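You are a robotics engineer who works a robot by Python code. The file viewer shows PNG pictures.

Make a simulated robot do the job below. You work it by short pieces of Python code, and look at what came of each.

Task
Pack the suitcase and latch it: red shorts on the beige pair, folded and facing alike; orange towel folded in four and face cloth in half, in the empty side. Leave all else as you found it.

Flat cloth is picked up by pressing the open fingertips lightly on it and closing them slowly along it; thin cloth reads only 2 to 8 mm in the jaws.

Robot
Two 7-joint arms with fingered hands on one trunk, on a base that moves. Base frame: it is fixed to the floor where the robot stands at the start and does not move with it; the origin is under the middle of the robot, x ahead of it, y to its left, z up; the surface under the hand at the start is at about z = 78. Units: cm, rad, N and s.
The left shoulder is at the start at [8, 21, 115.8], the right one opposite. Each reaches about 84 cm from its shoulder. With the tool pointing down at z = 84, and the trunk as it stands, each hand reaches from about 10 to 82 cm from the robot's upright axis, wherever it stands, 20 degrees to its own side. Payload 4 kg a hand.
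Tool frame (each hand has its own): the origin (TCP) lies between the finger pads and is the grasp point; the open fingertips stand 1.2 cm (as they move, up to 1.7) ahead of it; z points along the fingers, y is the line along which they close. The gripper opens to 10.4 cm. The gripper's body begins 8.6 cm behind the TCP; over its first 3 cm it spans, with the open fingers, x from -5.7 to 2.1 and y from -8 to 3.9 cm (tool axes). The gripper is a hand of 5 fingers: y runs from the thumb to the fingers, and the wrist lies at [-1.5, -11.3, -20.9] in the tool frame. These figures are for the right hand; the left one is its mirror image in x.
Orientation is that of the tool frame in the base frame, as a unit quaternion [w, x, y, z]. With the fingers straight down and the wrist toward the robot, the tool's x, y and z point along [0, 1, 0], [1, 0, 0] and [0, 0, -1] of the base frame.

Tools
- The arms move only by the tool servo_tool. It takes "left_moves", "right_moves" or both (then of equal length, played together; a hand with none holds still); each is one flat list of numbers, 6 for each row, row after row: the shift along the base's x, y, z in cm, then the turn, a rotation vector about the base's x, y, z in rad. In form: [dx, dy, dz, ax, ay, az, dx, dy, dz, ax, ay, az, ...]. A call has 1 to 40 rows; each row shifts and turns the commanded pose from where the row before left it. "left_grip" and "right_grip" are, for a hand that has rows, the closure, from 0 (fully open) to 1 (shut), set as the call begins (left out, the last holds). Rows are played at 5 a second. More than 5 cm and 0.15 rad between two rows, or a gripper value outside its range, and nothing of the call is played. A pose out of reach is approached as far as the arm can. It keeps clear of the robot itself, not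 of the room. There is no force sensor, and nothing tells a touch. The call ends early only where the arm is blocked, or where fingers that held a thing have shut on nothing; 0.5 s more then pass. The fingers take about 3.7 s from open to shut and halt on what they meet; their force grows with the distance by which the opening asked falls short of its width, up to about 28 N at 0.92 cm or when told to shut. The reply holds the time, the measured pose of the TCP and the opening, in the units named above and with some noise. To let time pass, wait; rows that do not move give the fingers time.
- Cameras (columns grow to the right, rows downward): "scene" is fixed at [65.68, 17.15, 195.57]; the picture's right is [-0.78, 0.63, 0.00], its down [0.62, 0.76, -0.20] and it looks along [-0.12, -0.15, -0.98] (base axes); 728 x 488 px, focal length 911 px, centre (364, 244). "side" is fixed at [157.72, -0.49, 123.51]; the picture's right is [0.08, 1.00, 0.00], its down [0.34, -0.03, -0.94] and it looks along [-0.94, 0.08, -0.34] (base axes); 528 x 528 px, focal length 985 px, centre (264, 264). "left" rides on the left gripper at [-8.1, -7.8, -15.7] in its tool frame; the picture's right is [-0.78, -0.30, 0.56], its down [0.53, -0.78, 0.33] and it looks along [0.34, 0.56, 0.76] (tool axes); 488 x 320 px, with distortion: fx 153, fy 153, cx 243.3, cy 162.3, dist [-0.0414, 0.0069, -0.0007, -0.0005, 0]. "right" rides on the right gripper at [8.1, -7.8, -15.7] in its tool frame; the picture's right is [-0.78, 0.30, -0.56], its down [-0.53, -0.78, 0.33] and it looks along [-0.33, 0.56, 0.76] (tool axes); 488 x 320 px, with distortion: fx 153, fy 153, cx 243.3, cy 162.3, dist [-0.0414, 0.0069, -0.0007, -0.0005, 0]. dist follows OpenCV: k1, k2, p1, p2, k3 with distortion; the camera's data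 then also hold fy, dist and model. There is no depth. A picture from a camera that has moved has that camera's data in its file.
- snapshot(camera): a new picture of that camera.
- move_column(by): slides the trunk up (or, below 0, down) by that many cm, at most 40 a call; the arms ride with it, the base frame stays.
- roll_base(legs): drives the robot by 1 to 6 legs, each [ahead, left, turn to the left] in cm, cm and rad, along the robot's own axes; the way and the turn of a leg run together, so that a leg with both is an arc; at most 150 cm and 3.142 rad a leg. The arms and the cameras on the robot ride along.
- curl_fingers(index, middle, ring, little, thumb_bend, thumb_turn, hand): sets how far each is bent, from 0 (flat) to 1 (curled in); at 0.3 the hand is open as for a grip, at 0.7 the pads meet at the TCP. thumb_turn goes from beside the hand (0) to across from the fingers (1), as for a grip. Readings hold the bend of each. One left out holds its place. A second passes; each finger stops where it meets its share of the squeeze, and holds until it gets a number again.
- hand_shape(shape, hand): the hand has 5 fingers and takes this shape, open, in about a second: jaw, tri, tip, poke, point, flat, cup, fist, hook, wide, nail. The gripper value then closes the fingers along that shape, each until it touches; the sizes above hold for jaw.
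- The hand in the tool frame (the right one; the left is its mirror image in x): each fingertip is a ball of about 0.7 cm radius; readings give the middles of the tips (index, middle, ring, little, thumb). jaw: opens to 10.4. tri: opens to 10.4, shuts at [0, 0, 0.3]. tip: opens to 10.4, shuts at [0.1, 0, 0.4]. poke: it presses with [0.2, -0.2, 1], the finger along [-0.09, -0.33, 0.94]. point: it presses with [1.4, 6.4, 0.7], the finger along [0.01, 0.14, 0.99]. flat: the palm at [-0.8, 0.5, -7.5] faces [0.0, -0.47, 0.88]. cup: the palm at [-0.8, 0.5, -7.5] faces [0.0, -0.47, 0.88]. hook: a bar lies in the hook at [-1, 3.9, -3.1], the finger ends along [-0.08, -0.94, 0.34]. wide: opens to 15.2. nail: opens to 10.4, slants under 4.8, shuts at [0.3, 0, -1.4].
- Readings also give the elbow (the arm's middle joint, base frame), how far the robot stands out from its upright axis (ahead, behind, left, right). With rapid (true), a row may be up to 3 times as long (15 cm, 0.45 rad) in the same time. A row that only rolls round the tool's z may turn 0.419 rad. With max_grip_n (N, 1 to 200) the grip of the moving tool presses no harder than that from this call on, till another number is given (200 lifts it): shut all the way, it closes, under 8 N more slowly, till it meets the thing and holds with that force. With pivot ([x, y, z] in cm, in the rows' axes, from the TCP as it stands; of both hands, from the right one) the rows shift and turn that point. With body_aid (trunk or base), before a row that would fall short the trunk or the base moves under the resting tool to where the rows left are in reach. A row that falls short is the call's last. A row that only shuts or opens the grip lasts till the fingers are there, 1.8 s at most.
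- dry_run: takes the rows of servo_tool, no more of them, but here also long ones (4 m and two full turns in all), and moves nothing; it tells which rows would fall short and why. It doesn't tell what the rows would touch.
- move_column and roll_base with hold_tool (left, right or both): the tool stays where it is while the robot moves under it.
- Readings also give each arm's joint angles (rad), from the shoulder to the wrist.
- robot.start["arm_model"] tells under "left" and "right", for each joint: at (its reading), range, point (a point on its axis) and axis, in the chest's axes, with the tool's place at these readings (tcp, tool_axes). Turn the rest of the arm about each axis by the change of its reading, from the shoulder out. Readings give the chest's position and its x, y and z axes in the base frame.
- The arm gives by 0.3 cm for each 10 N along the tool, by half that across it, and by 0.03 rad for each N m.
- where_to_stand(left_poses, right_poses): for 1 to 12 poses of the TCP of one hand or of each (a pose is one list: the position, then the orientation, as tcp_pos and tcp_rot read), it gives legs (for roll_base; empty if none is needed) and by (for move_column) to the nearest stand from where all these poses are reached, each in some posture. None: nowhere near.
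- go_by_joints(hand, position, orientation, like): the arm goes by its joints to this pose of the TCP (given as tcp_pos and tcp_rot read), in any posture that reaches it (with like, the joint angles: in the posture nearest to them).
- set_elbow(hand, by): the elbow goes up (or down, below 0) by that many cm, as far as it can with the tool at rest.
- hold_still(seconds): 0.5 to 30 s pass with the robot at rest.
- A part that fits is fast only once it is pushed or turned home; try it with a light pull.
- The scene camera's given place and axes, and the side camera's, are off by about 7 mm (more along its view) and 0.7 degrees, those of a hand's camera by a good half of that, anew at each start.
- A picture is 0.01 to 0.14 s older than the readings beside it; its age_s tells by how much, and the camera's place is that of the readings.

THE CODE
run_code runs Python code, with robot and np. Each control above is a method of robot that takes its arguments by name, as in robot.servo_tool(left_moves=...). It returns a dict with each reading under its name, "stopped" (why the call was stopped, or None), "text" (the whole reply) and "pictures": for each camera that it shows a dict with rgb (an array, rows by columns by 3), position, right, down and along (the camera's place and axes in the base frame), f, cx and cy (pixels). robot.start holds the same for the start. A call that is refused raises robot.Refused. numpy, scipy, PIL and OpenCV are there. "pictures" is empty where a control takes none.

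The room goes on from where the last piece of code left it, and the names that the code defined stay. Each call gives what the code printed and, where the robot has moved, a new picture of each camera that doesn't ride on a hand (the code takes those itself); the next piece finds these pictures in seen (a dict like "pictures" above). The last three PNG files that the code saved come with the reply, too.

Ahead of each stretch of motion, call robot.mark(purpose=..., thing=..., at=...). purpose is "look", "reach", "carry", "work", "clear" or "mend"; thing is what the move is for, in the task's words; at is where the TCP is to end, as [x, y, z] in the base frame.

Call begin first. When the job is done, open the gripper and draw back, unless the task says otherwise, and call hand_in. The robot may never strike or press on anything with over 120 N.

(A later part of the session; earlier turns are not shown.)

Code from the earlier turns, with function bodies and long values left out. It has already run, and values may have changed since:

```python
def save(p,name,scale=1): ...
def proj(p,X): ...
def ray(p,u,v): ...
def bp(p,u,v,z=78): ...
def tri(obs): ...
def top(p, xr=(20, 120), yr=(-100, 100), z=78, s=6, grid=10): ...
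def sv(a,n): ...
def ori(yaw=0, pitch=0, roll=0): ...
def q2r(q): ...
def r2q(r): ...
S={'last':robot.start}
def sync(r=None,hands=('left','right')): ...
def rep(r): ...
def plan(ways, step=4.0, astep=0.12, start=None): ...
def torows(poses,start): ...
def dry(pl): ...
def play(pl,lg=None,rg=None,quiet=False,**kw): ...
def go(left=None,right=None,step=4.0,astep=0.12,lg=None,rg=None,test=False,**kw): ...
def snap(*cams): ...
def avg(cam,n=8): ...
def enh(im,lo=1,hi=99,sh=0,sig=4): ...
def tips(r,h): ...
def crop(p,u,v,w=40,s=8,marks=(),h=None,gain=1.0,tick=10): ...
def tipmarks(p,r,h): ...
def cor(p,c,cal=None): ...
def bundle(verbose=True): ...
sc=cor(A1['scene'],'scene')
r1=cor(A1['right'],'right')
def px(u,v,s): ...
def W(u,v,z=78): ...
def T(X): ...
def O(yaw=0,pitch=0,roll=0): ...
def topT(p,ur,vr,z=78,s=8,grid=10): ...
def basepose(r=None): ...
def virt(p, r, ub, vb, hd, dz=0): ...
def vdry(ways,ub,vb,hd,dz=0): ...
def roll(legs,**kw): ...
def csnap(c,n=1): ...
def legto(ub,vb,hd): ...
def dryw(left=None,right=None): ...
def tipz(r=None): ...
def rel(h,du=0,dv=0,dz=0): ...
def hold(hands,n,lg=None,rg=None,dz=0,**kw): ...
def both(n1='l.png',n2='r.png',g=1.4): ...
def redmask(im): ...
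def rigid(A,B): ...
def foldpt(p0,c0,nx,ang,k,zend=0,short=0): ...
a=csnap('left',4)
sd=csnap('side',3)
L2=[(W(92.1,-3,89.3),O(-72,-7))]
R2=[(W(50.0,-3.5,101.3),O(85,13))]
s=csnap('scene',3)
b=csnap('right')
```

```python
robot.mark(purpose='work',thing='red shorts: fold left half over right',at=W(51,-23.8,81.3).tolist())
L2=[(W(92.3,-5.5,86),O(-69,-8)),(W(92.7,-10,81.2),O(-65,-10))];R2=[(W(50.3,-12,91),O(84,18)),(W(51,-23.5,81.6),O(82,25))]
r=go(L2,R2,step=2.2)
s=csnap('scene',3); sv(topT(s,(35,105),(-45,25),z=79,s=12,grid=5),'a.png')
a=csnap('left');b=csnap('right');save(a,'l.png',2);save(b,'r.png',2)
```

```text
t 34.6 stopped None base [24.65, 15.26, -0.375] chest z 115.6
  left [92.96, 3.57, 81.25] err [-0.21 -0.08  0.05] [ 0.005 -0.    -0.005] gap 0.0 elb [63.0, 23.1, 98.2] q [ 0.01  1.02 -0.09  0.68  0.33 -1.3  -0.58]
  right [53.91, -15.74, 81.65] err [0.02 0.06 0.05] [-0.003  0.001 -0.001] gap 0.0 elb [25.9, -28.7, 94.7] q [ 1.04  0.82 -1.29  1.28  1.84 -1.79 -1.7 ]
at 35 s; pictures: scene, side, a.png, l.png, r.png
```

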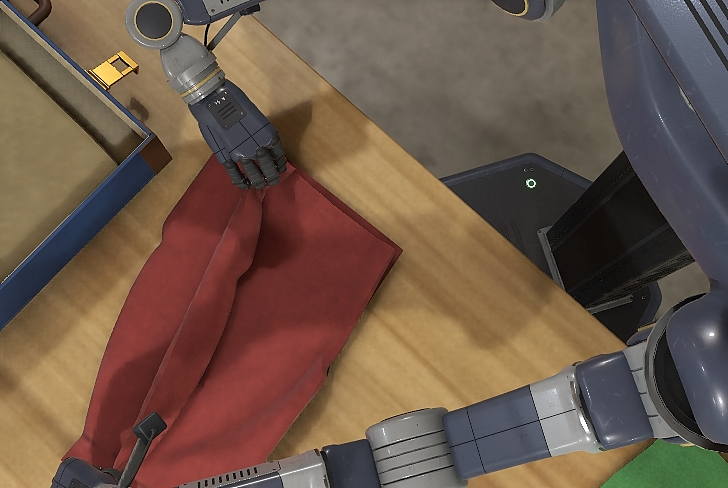

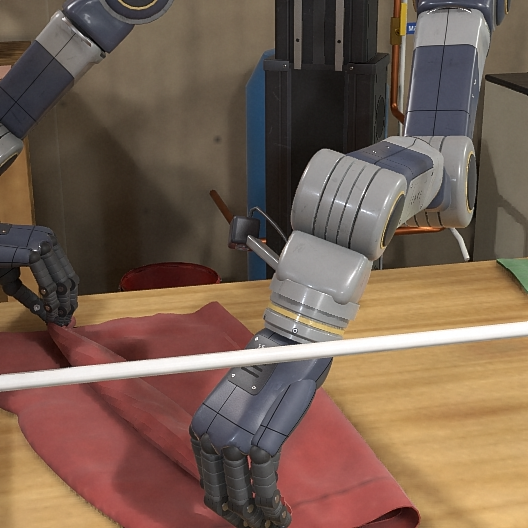

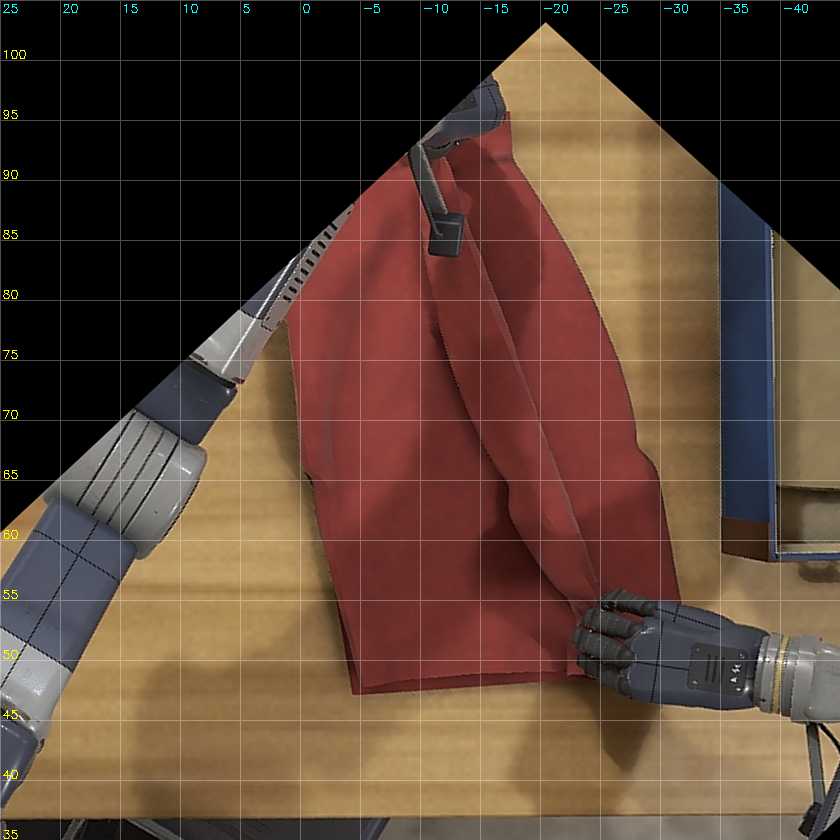

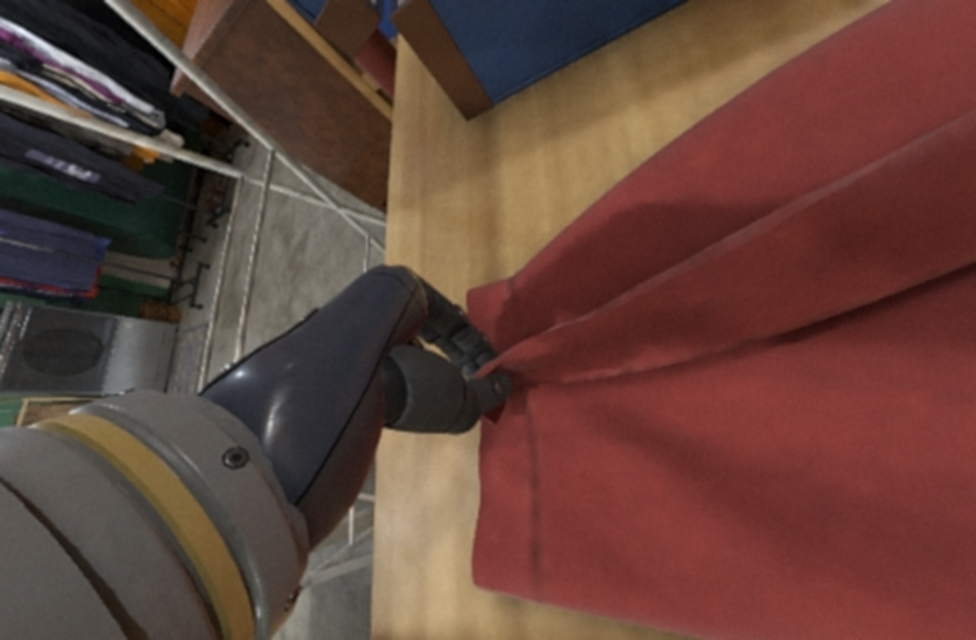

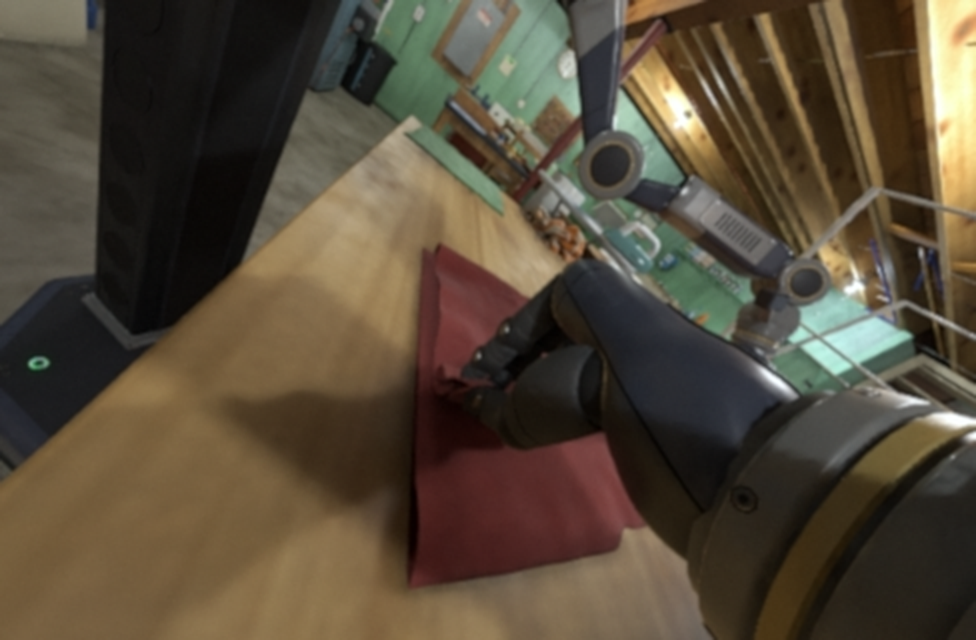

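```python
L2=[(W(91.5,-18,81.6),O(-60,-10)),(W(88,-19,90),O(-50,-5))];R2=[(W(51,-31.5,81.8),O(80,22)),(W(51,-32,91),O(65,12))]
if dryw(L2,R2):
    robot.mark(purpose='clear',thing='red shorts',at=R2[-1][0].tolist())
    r=hold(['left','right'],7,lg=0.55,rg=0.55,quiet=True)
    s0=csnap('scene')
    r=go(L2,R2,step=[1.6,3])
    s=csnap('scene',3); sv(np.hstack([topT(x,(35,105),(-45,15),z=79,s=11,grid=5) for x in(s0,s)]),'a.png')
    a=csnap('left');b=csnap('right');save(a,'l.png',2);save(b,'r.png',2)
```

```text
every row is in reach
t 39.5 stopped None base [24.65, 15.26, -0.375] chest z 115.67
  left [89.62, -5.99, 90.09] err [-0.21 -0.05  0.09] [ 0.    -0.004  0.003] gap 4.75 elb [61.8, 18.7, 99.6] q [-0.18  1.07 -0.13  0.87  0.15 -1.37 -0.06]
  right [55.06, -24.17, 90.99] err [-0.07  0.04 -0.01] [-0.003  0.001 -0.005] gap 4.7 elb [23.9, -32.8, 100.0] q [ 1.14  1.05 -1.16  1.44  1.84 -1.74 -1.35]
at 39 s; pictures: scene, side, a.png, l.png, r.png
```

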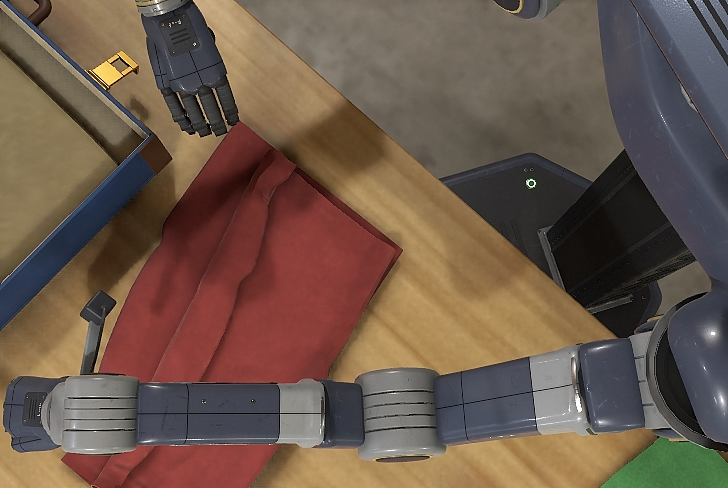

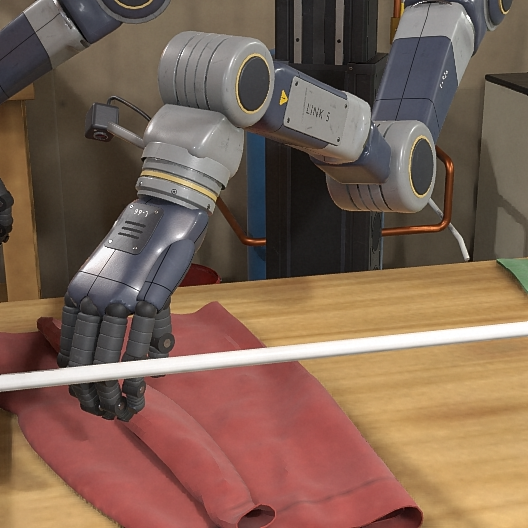

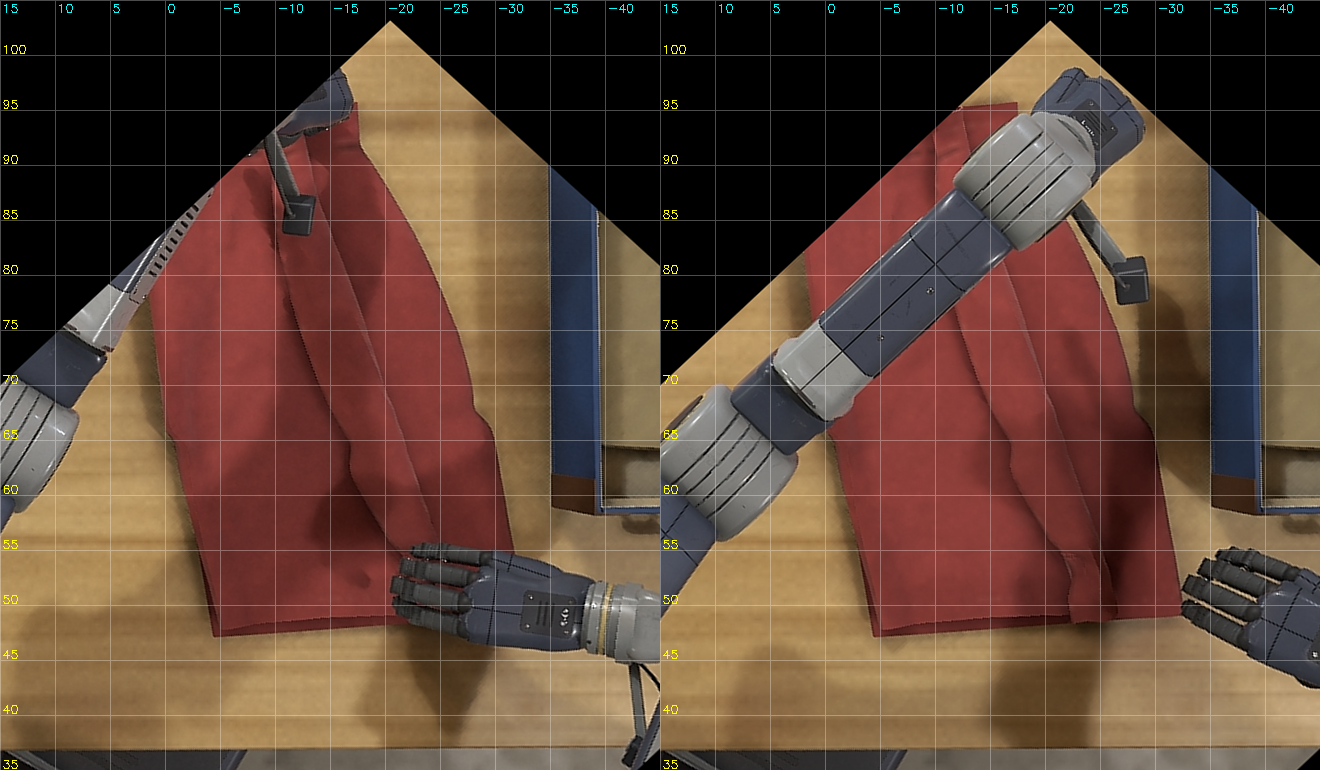

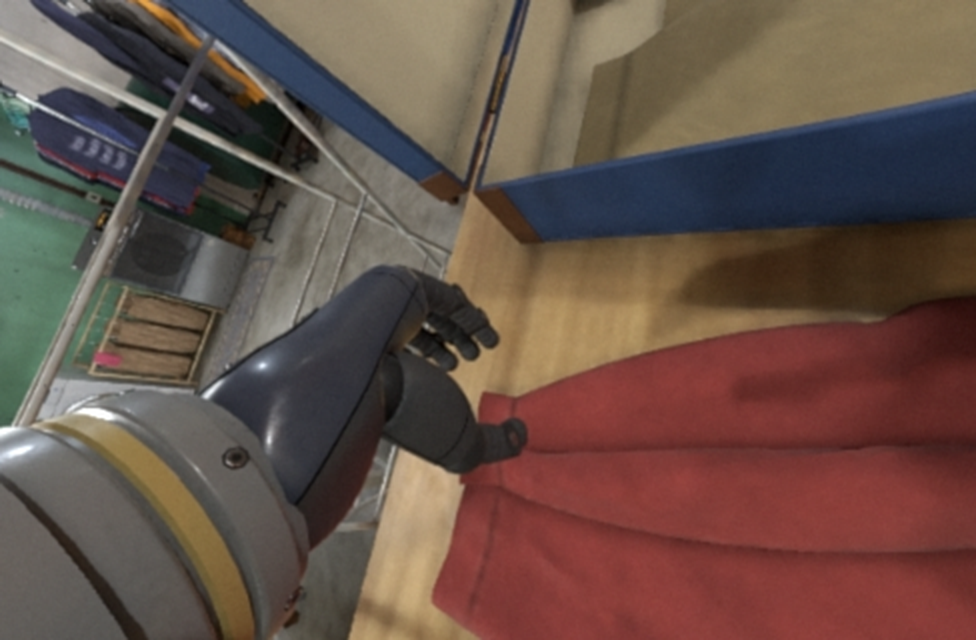

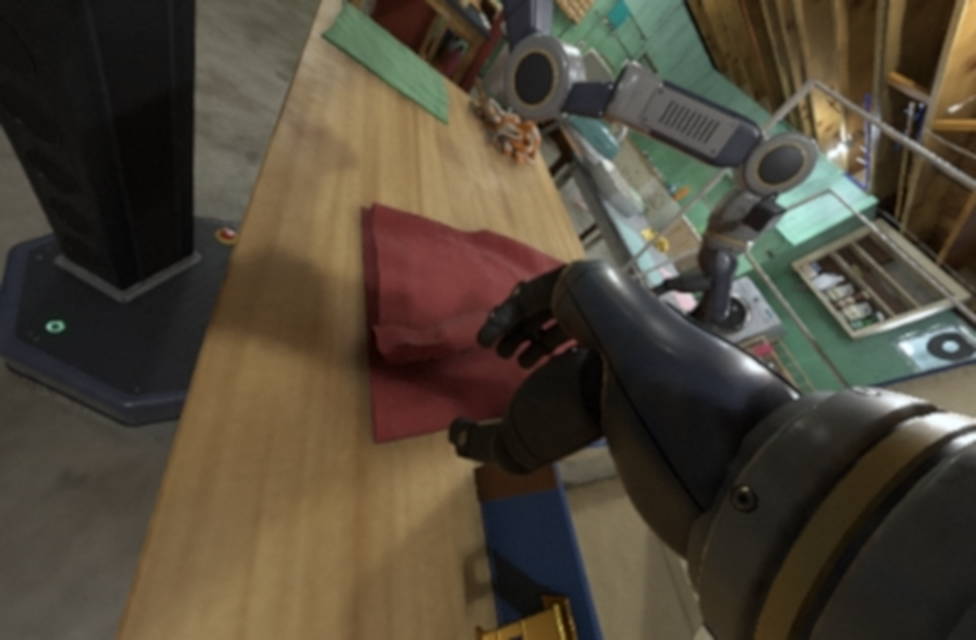

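```python
L2=[(W(81.5,-6,84),O(-15,-1)),(W(81,-5.8,79.9),O(-15,-1)),(W(82,-25,79.9),O(-15,-1)),(W(81,-25,88),O(-15,0))]
R2=[(W(57,-15.5,84),O(25,-1)),(W(57,-15,79.9),O(25,-1)),(W(57.3,-28,79.9),O(25,-1)),(W(55,-28,88),O(25,0))]
pl=plan({'left':L2,'right':R2},step=[3,1.5,1.3,3]); d=dry(pl)
if 'every row is in reach' in d['text']:
    robot.mark(purpose='mend',thing='red shorts: smooth the turned-back edge',at=L2[2][0].tolist())
    r=go(L2[:2],R2[:2],step=[2.2,1.5],lg=0,rg=0); tipz()
    a=csnap('left');b=csnap('right');save(a,'l.png',2);save(b,'r.png',2)
```

```text
DRY 28 rows: every row is in reach
left fingertips at the last pose, as now bent (base frame): [[86.5, -14.0, 87.6], [86.8, -12.3, 87.6], [87.0, -10.6, 88.0], [87.3, -9.2, 89.2], [80.4, -12.6, 87.7]]
right fingertips at the last pose, as now bent (base frame): [[60.7, -17.3, 87.6], [61.7, -18.7, 87.6], [62.6, -20.0, 88.0], [63.7, -21.3, 89.2], [55.9, -21.2, 87.7]]
t 42.3 stopped None base [24.65, 15.26, -0.375] chest z 115.7
  left [80.79, 6.01, 79.96] err [-0.19 -0.08  0.06] [ 0.     0.001 -0.004] gap 10.39 elb [49.6, 26.5, 87.7] q [-0.17  0.44 -0.15  1.54 -0.27 -1.43  0.55]
  right [58.54, -6.41, 79.91] err [-0.04  0.1   0.01] [-0.002  0.003 -0.004] gap 9.83 elb [24.1, -26.0, 92.3] q [ 1.11  0.67 -1.66  1.96  0.8  -1.2  -0.18]
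  tips left [[86.25, -8.0, 79.53], [86.79, -6.3, 79.46], [87.22, -4.71, 79.8], [87.46, -3.23, 81.74], [75.02, -4.3, 79.83]] [0.3, 0.3, 0.3, 0.31, 0.3, 0.97]
  tips right [[61.94, -11.99, 79.55], [62.72, -13.39, 79.33], [63.58, -14.81, 79.82], [63.75, -16.53, 81.54], [51.61, -17.3, 79.8]] [0.31, 0.3, 0.3, 0.33, 0.33, 0.98]
at 42 s; pictures: scene, side, l.png, r.png
```

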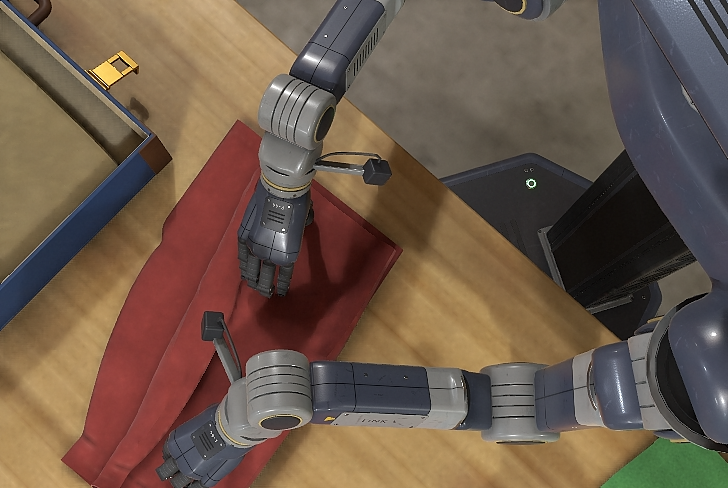

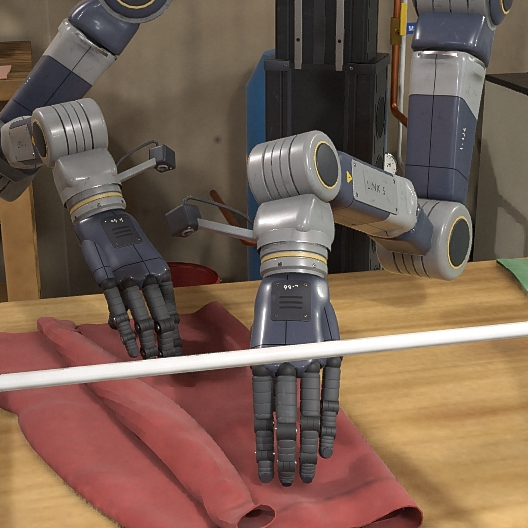

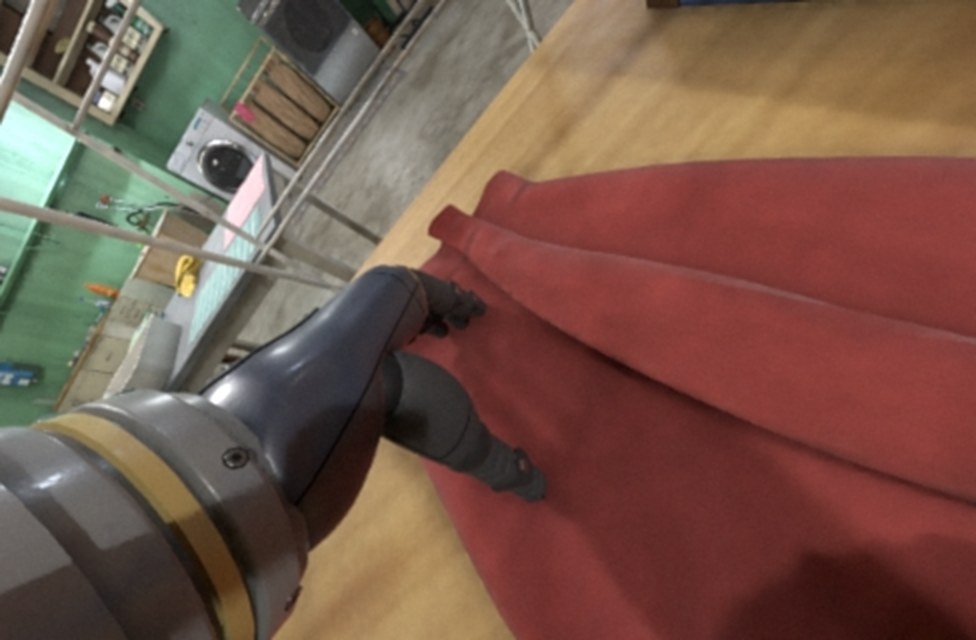

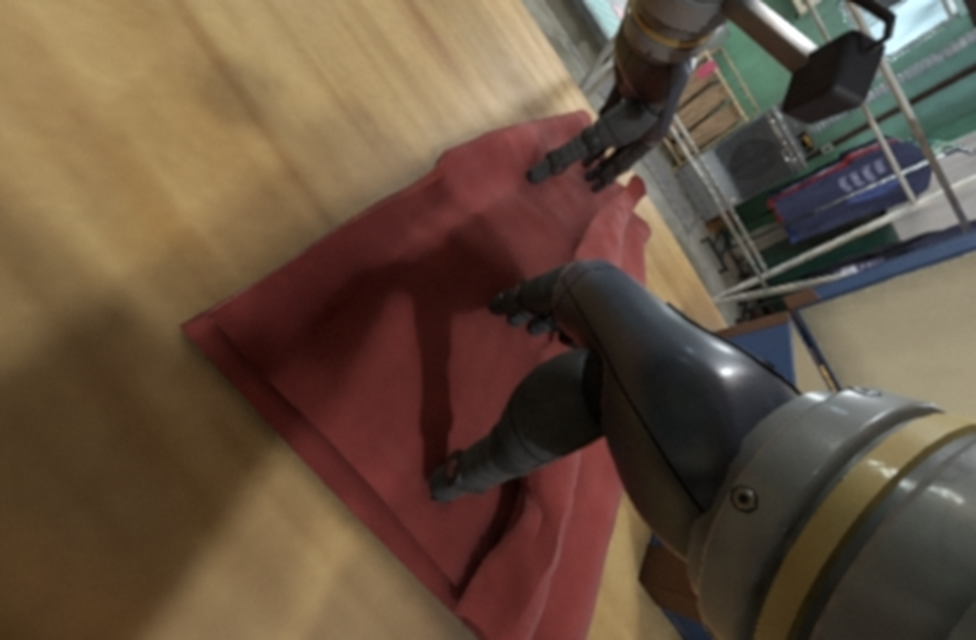

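```python
r=go([(W(81.5,-16,79.9),O(-15,-1))],[(W(57.2,-22,79.9),O(25,-1))],step=1.3)
s=csnap('scene',2); sv(topT(s,(35,105),(-45,15),z=79,s=11,grid=5),'a.png')
a=csnap('left');b=csnap('right');save(a,'l.png',2);save(b,'r.png',2)
```

```text
t 44.7 stopped None base [24.65, 15.26, -0.375] chest z 115.7
  left [82.78, -4.04, 79.95] err [-0.18 -0.12  0.05] [ 0.002 -0.001 -0.004] gap 10.39 elb [53.8, 20.8, 91.4] q [-0.32  0.69 -0.18  1.16 -0.3  -1.37  0.74]
  right [59.8, -13.35, 79.88] err [-0.    0.06 -0.02] [ 0.     0.002 -0.002] gap 9.83 elb [23.0, -27.8, 93.9] q [ 1.17  0.76 -1.57  1.84  1.01 -1.18 -0.4 ]
at 45 s; pictures: scene, side, a.png, l.png, r.png
```

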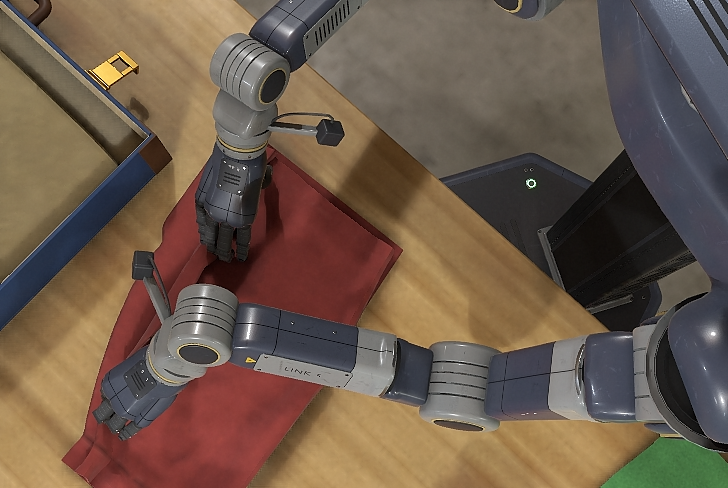

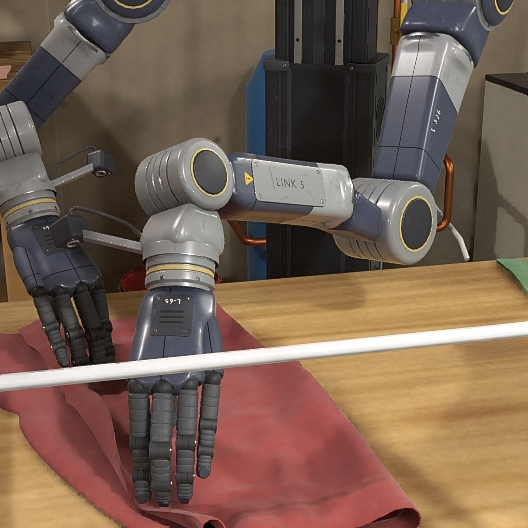

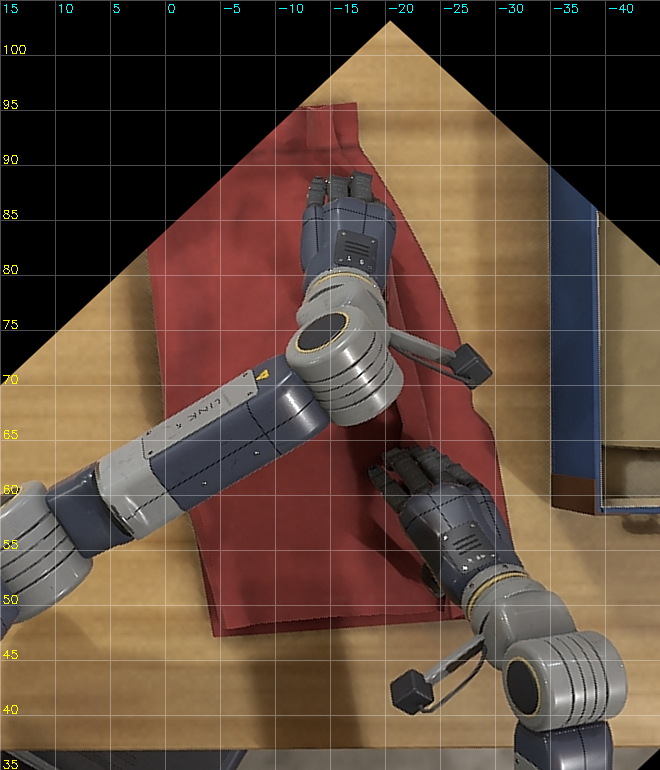

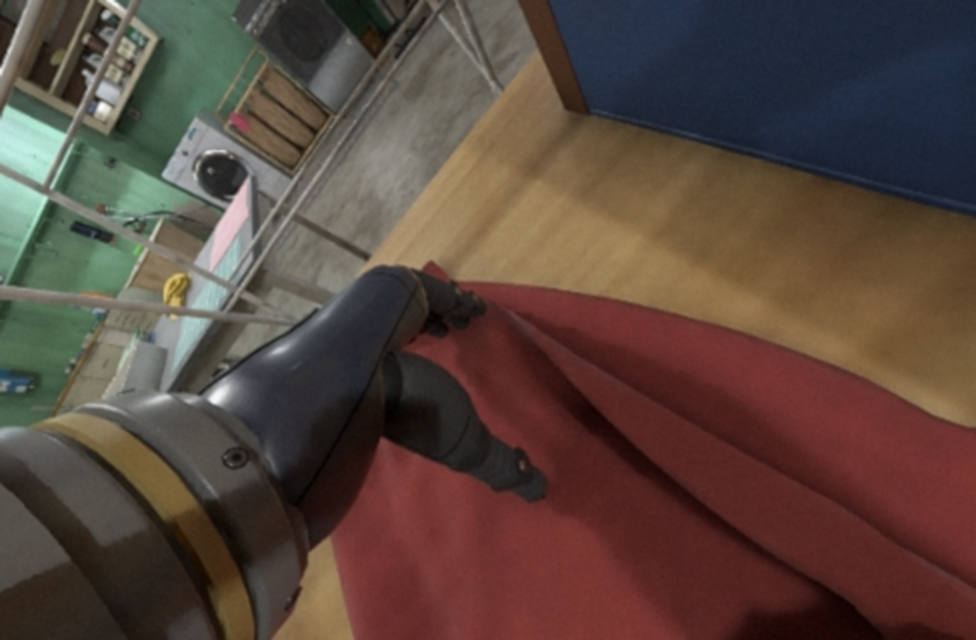

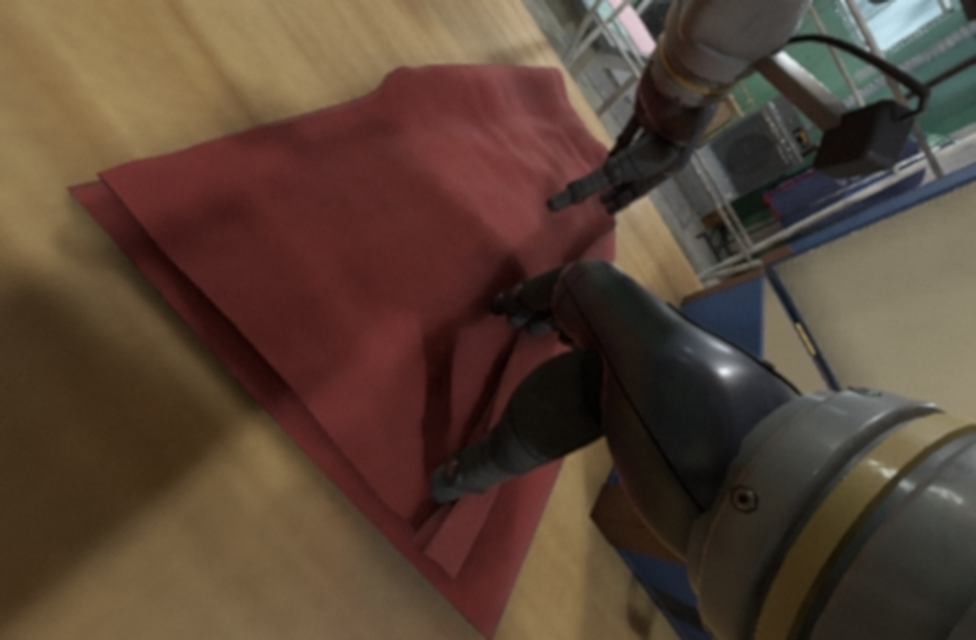

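```python
r=go([(W(82,-26.5,79.9),O(-15,-1)),(W(81,-25,89),O(-15,0))],[(W(56.8,-28.7,79.9),O(25,-1)),(W(53,-30,89),O(25,0))],step=[1.3,3])
s=csnap('scene',2); sv(topT(s,(35,105),(-45,15),z=79,s=11,grid=5),'a.png')
a=csnap('left');b=csnap('right');save(a,'l.png',2);save(b,'r.png',2)
```

```text
t 47.8 stopped None base [24.65, 15.26, -0.375] chest z 115.68
  left [83.62, -13.11, 89.03] err [-0.16 -0.21  0.03] [-0.     0.    -0.001] gap 10.39 elb [57.1, 13.5, 99.1] q [-0.46  1.05 -0.18  0.84 -0.31 -1.44  0.83]
  right [56.67, -21.79, 88.99] err [-0.14  0.15 -0.01] [ 0.004  0.003 -0.004] gap 9.83 elb [20.1, -31.5, 98.7] q [ 1.29  0.99 -1.34  1.86  1.37 -1.37 -0.53]
at 48 s; pictures: scene, side, a.png, l.png, r.png
```

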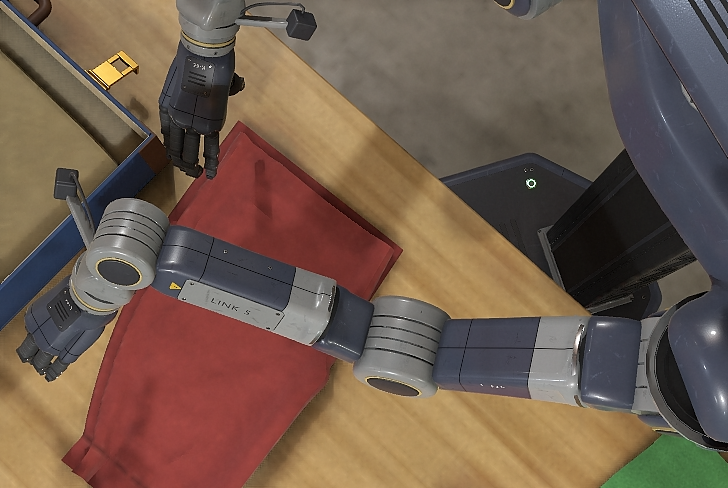

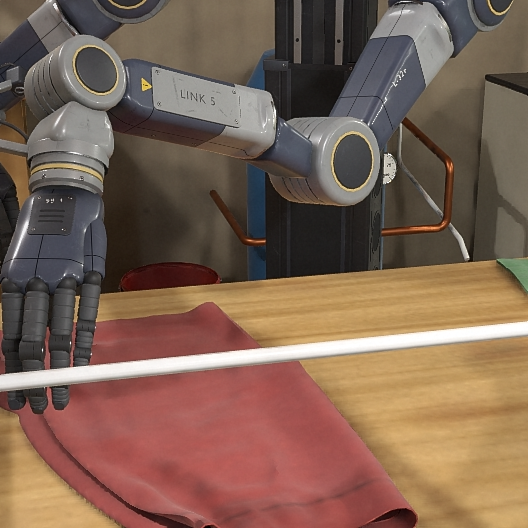

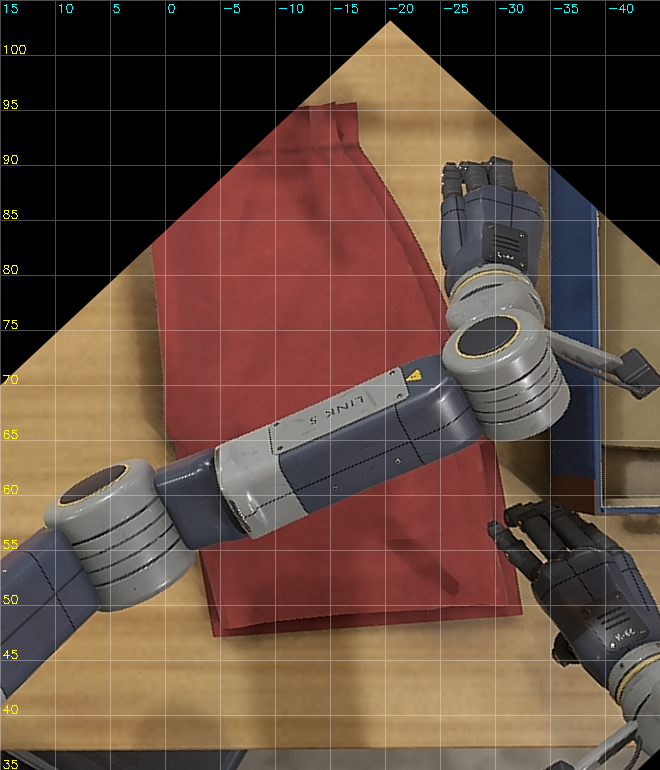

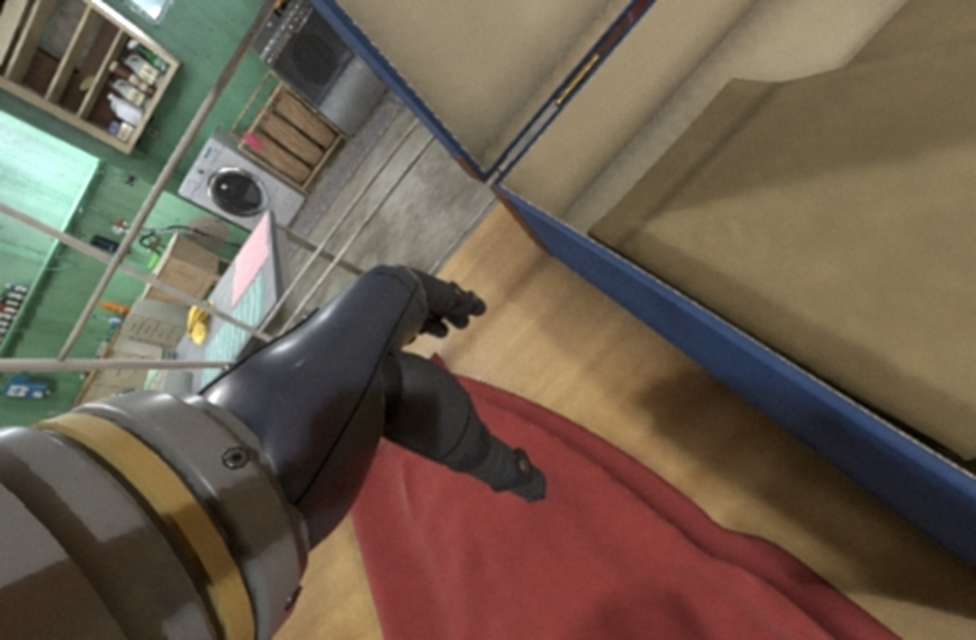

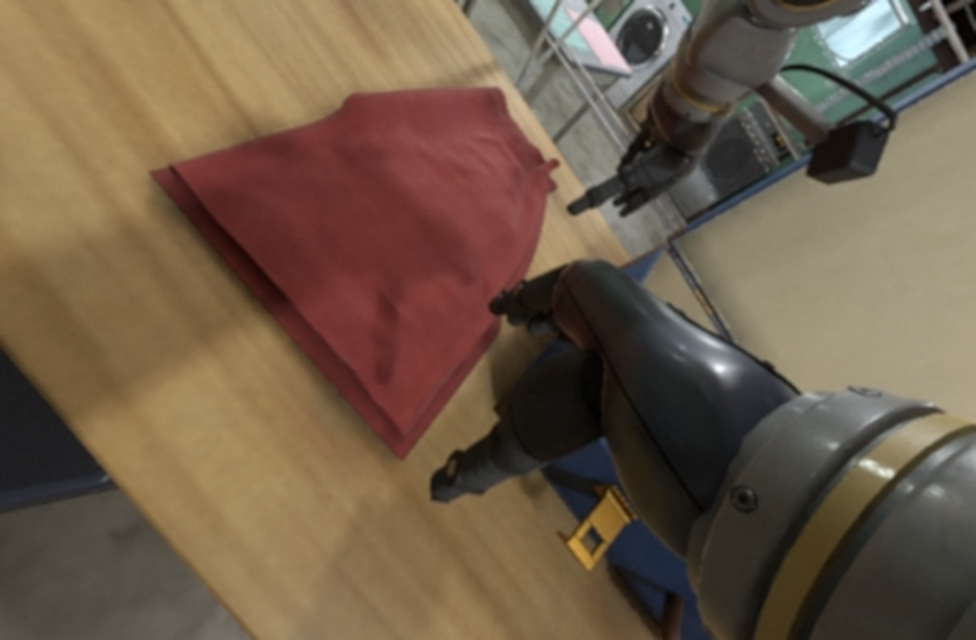

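```python
a=csnap('left',6)
for nm,o in {'waistL':[(a,*px(588,233,2)),(r1,*px(352,194,2.5))],'waistR':[(a,*px(733,78,2)),(r1,*px(492,246,2.5))],
 'nearL':[(sc,118,165.5),(r1,*px(298,374,2.5))],'hingeL':[(a,*px(496,187,2)),(r1,*px(331,92,2.5))]}.items():
    X,e=tri(o);print(nm,T(X),e)
sv(np.hstack([enh(topT(r1,(55,100),(-75,-30),z=80,s=15,grid=5),sh=1,sig=8),enh(topT(a,(55,100),(-75,-30),z=80,s=15,grid=5),sh=1,sig=8)]),'a.png')
sv(topT(sc,(55,100),(-75,-30),z=80,s=15,grid=5),'b.png')
```

```text
waistL [ 90.67 -38.71  79.2 ] [array([-0., -0.]), array([-0.,  0.])]
waistR [ 90.3  -56.86  79.93] [array([-0.3, -0.6]), array([-0.1,  0.3])]
nearL [ 64.54 -39.16  80.01] [array([ 0.7, -0.1]), array([ 0.3, -0.2])]
hingeL [ 95.41 -35.32  87.79] [array([-0.8, -0.6]), array([-0. ,  0.7])]
at 48 s; pictures: a.png, b.png
```

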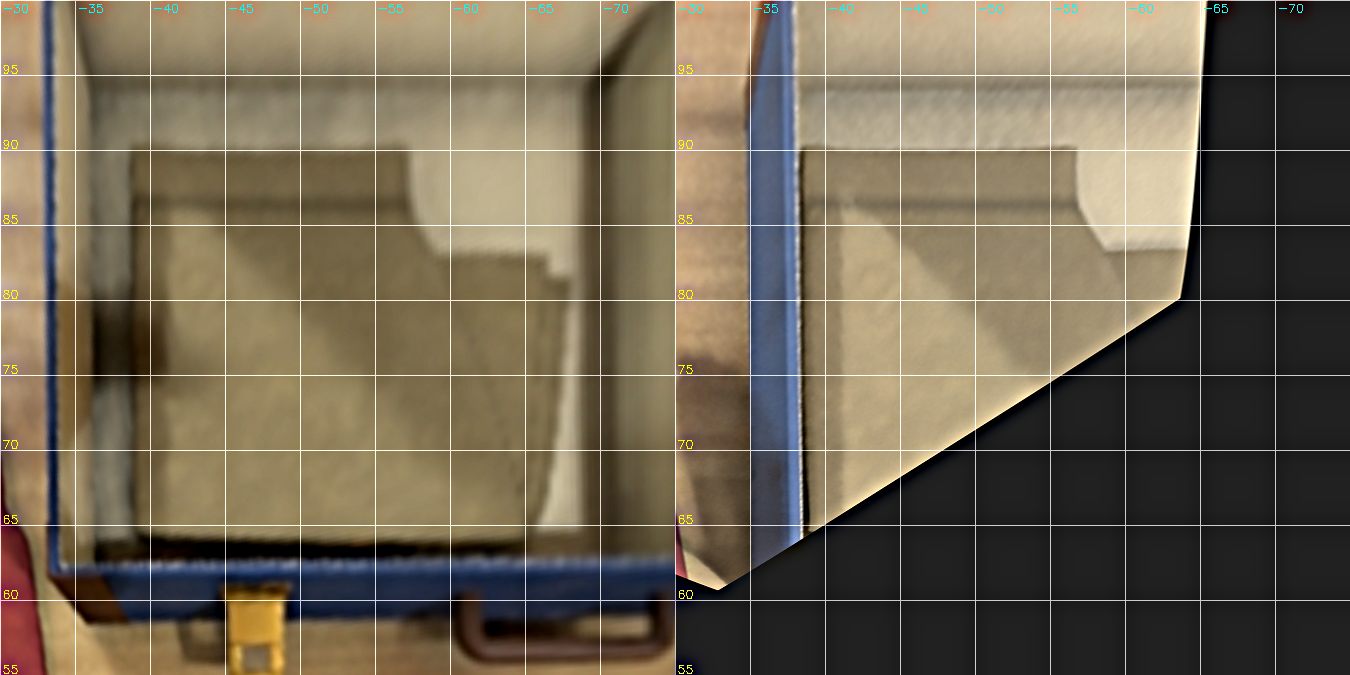

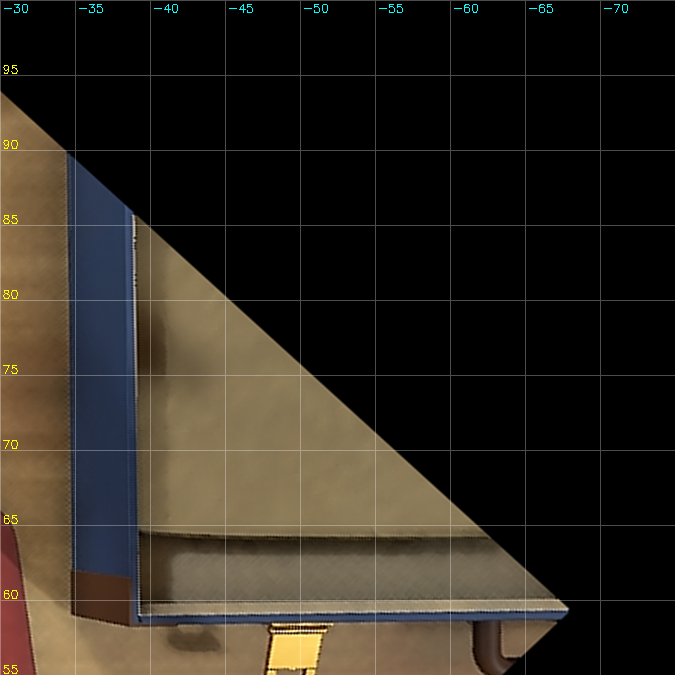

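```python
stand=(24,-33,0)
gL=(W(68.8,-5.2,79.6),O(5-18)); gR=(W(70.5,-23.2,79.6),O(5+18))
up=lambda g,dz:(g[0]+[0,0,dz],g[1])
Lw=[up(gL,10),gL,up(gL,37),(W(86,-42.9,117),O(-18)),(W(90,-42.9,106),O(-18)),(W(67,-42.9,82.5),O(-18,10))]
Rw=[up(gR,10),gR,up(gR,37),(W(86,-61,117),O(18)),(W(90,-61,106),O(18)),(W(67,-61,82.5),O(18,10))]
for dz in (8,12):
  for sd_ in [(24,-33,0),(26,-35,-8)]:
    d=vdry({'left':Lw,'right':Rw},*sd_,dz=dz)
```

```text
(24, -33, 0, 8) every row is in reach
(26, -35, -8, 8) every row is in reach
(24, -33, 0, 12) every row is in reach
(26, -35, -8, 12) every row is in reach
at 48 s; pictures: scene, side
```

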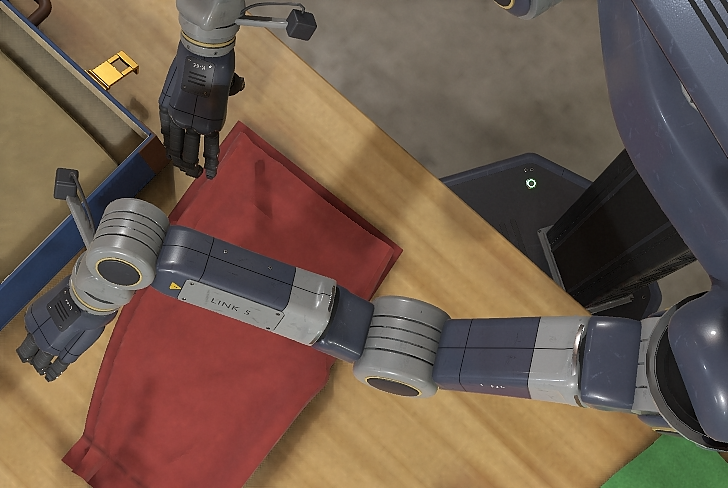

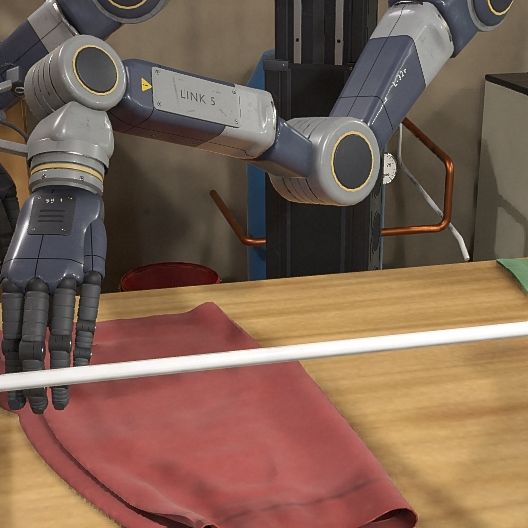

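```python
def column(by,**kw):
    r=robot.move_column(by=by,**kw); S['last']=r; sync(r); rep(r); return r
robot.mark(purpose='reach',thing='red shorts, cross-fold line',at=gR[0].tolist())
column(8)
La=[virt(*up(gL,10),*stand)];Ra=[virt(*up(gR,10),*stand)]
if dryw(La,Ra):
    r=go(La,Ra,lg=0.36,rg=0.36)
    r=roll([legto(*stand)])
    s=csnap('scene',2); a=csnap('left',3);b=csnap('right',3)
    sv(np.hstack([topT(x,(42,102),(-38,8),z=79,s=10,grid=5) for x in (s,a,b)]),'a.png')
```

```text
t 49.3 stopped None base [24.65, 15.27, -0.375] chest z 123.65
  left [83.66, -13.16, 96.92] err [0. 0. 0.] [0. 0. 0.] gap 10.39 elb [57.2, 13.5, 107.2] q [-0.46  1.06 -0.19  0.83 -0.31 -1.44  0.83]
  right [56.77, -21.84, 96.82] err [0. 0. 0.] [0. 0. 0.] gap 9.83 elb [20.2, -31.6, 106.7] q [ 1.29  0.99 -1.34  1.86  1.37 -1.36 -0.53]
every row is in reach
t 52.5 stopped None base [24.65, 15.26, -0.375] chest z 123.66
  left [76.53, 24.94, 89.73] err [0.01 0.21 0.13] [-0.002 -0.001  0.003] gap 6.62 elb [43.0, 31.5, 93.7] q [ 0.31  0.16  0.11  1.94  0.35 -1.56 -0.54]
  right [71.41, 7.42, 89.76] err [-0.1   0.06  0.16] [-0.007  0.004 -0.001] gap 6.67 elb [43.9, -18.6, 103.7] q [ 0.07  0.86 -1.31  1.56  0.33 -1.37  0.92]
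t 55.7 stopped None base [28.96, -28.98, 0.149] chest z 123.66
  left [68.79, 5.39, 89.73] err [0. 0. 0.] [0. 0. 0.] gap 6.62 elb [36.5, -5.8, 93.7] q [ 0.31  0.16  0.11  1.94  0.35 -1.56 -0.54]
  right [73.21, -12.32, 89.77] err [0. 0. 0.] [0. 0. 0.] gap 6.67 elb [62.5, -48.6, 103.8] q [ 0.07  0.86 -1.31  1.56  0.33 -1.37  0.92]
  stand [ 24.42 -32.9 ] 0.1  L [68.84 -4.72 89.73]  R [ 70.62 -22.88  89.77]
at 56 s; pictures: scene, side, a.png
```

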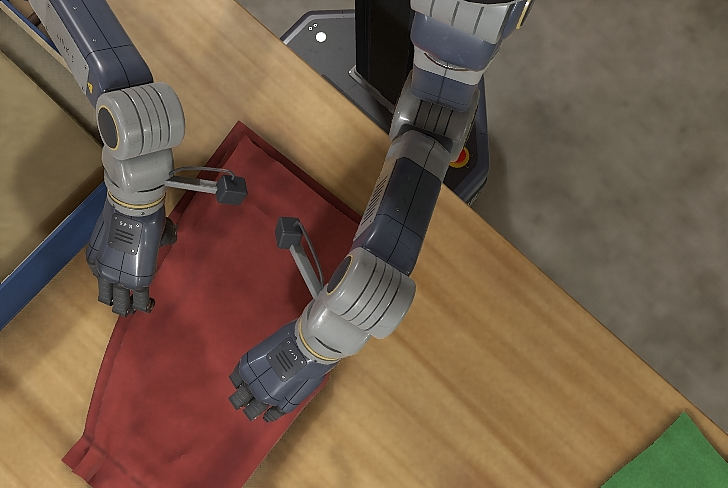

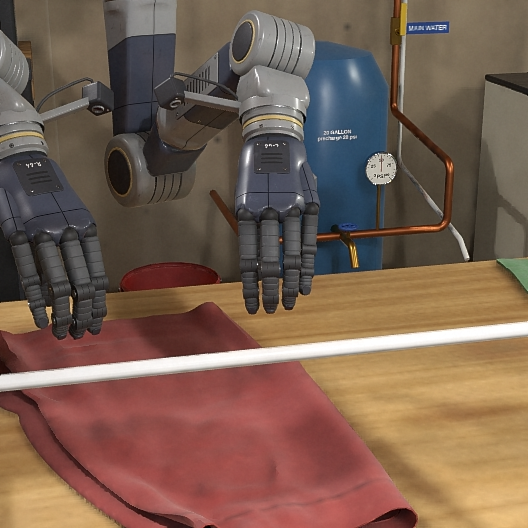

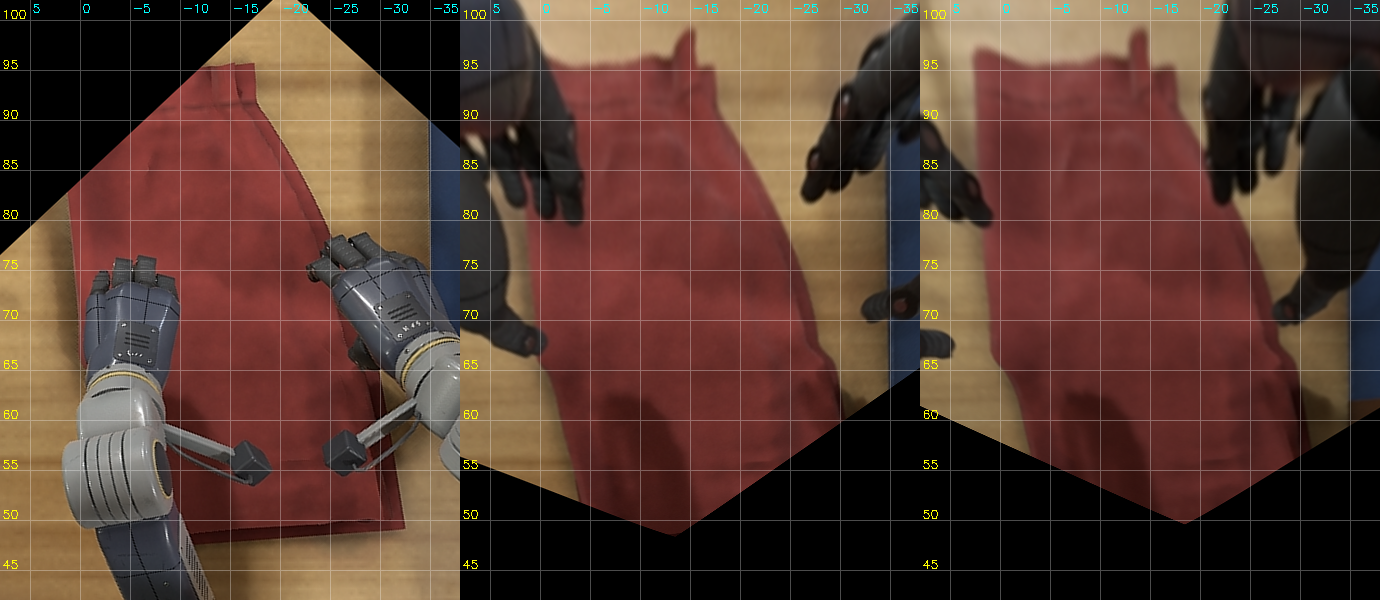

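```python
gL=(W(68.8,-4.9,79.3),O(5-18)); gR=(W(70.4,-22.3,79.3),O(5+18))
r=go([up(gL,2),gL],[up(gR,2),gR],step=[3,1]); tipz()
a,b=both()
```

```text
t 57.0 stopped None base [28.96, -28.99, 0.149] chest z 123.64
  left [68.77, 5.22, 79.55] err [-0.01  0.02  0.25] [-0.002 -0.007  0.002] gap 6.62 elb [32.5, -7.8, 93.6] q [ 0.3   0.01  0.1   1.72  0.39 -1.21 -0.67]
  right [72.87, -11.73, 79.55] err [-0.03  0.05  0.25] [ 0.004 -0.    -0.001] gap 6.67 elb [59.4, -48.8, 100.7] q [ 0.06  0.71 -1.4   1.35  0.17 -1.1   0.98]
  tips left [[72.57, -6.34, 79.19], [72.92, -4.69, 79.21], [73.39, -3.05, 79.54], [73.83, -1.55, 80.79], [64.77, -4.02, 79.2]] [0.44, 0.45, 0.44, 0.45, 0.46, 0.99]
  tips right [[73.89, -20.14, 79.19], [74.49, -21.68, 79.12], [75.11, -23.12, 79.59], [75.7, -24.57, 80.71], [66.61, -23.77, 79.2]] [0.45, 0.45, 0.45, 0.46, 0.44, 0.99]
at 57 s; pictures: scene, side, z.png
```

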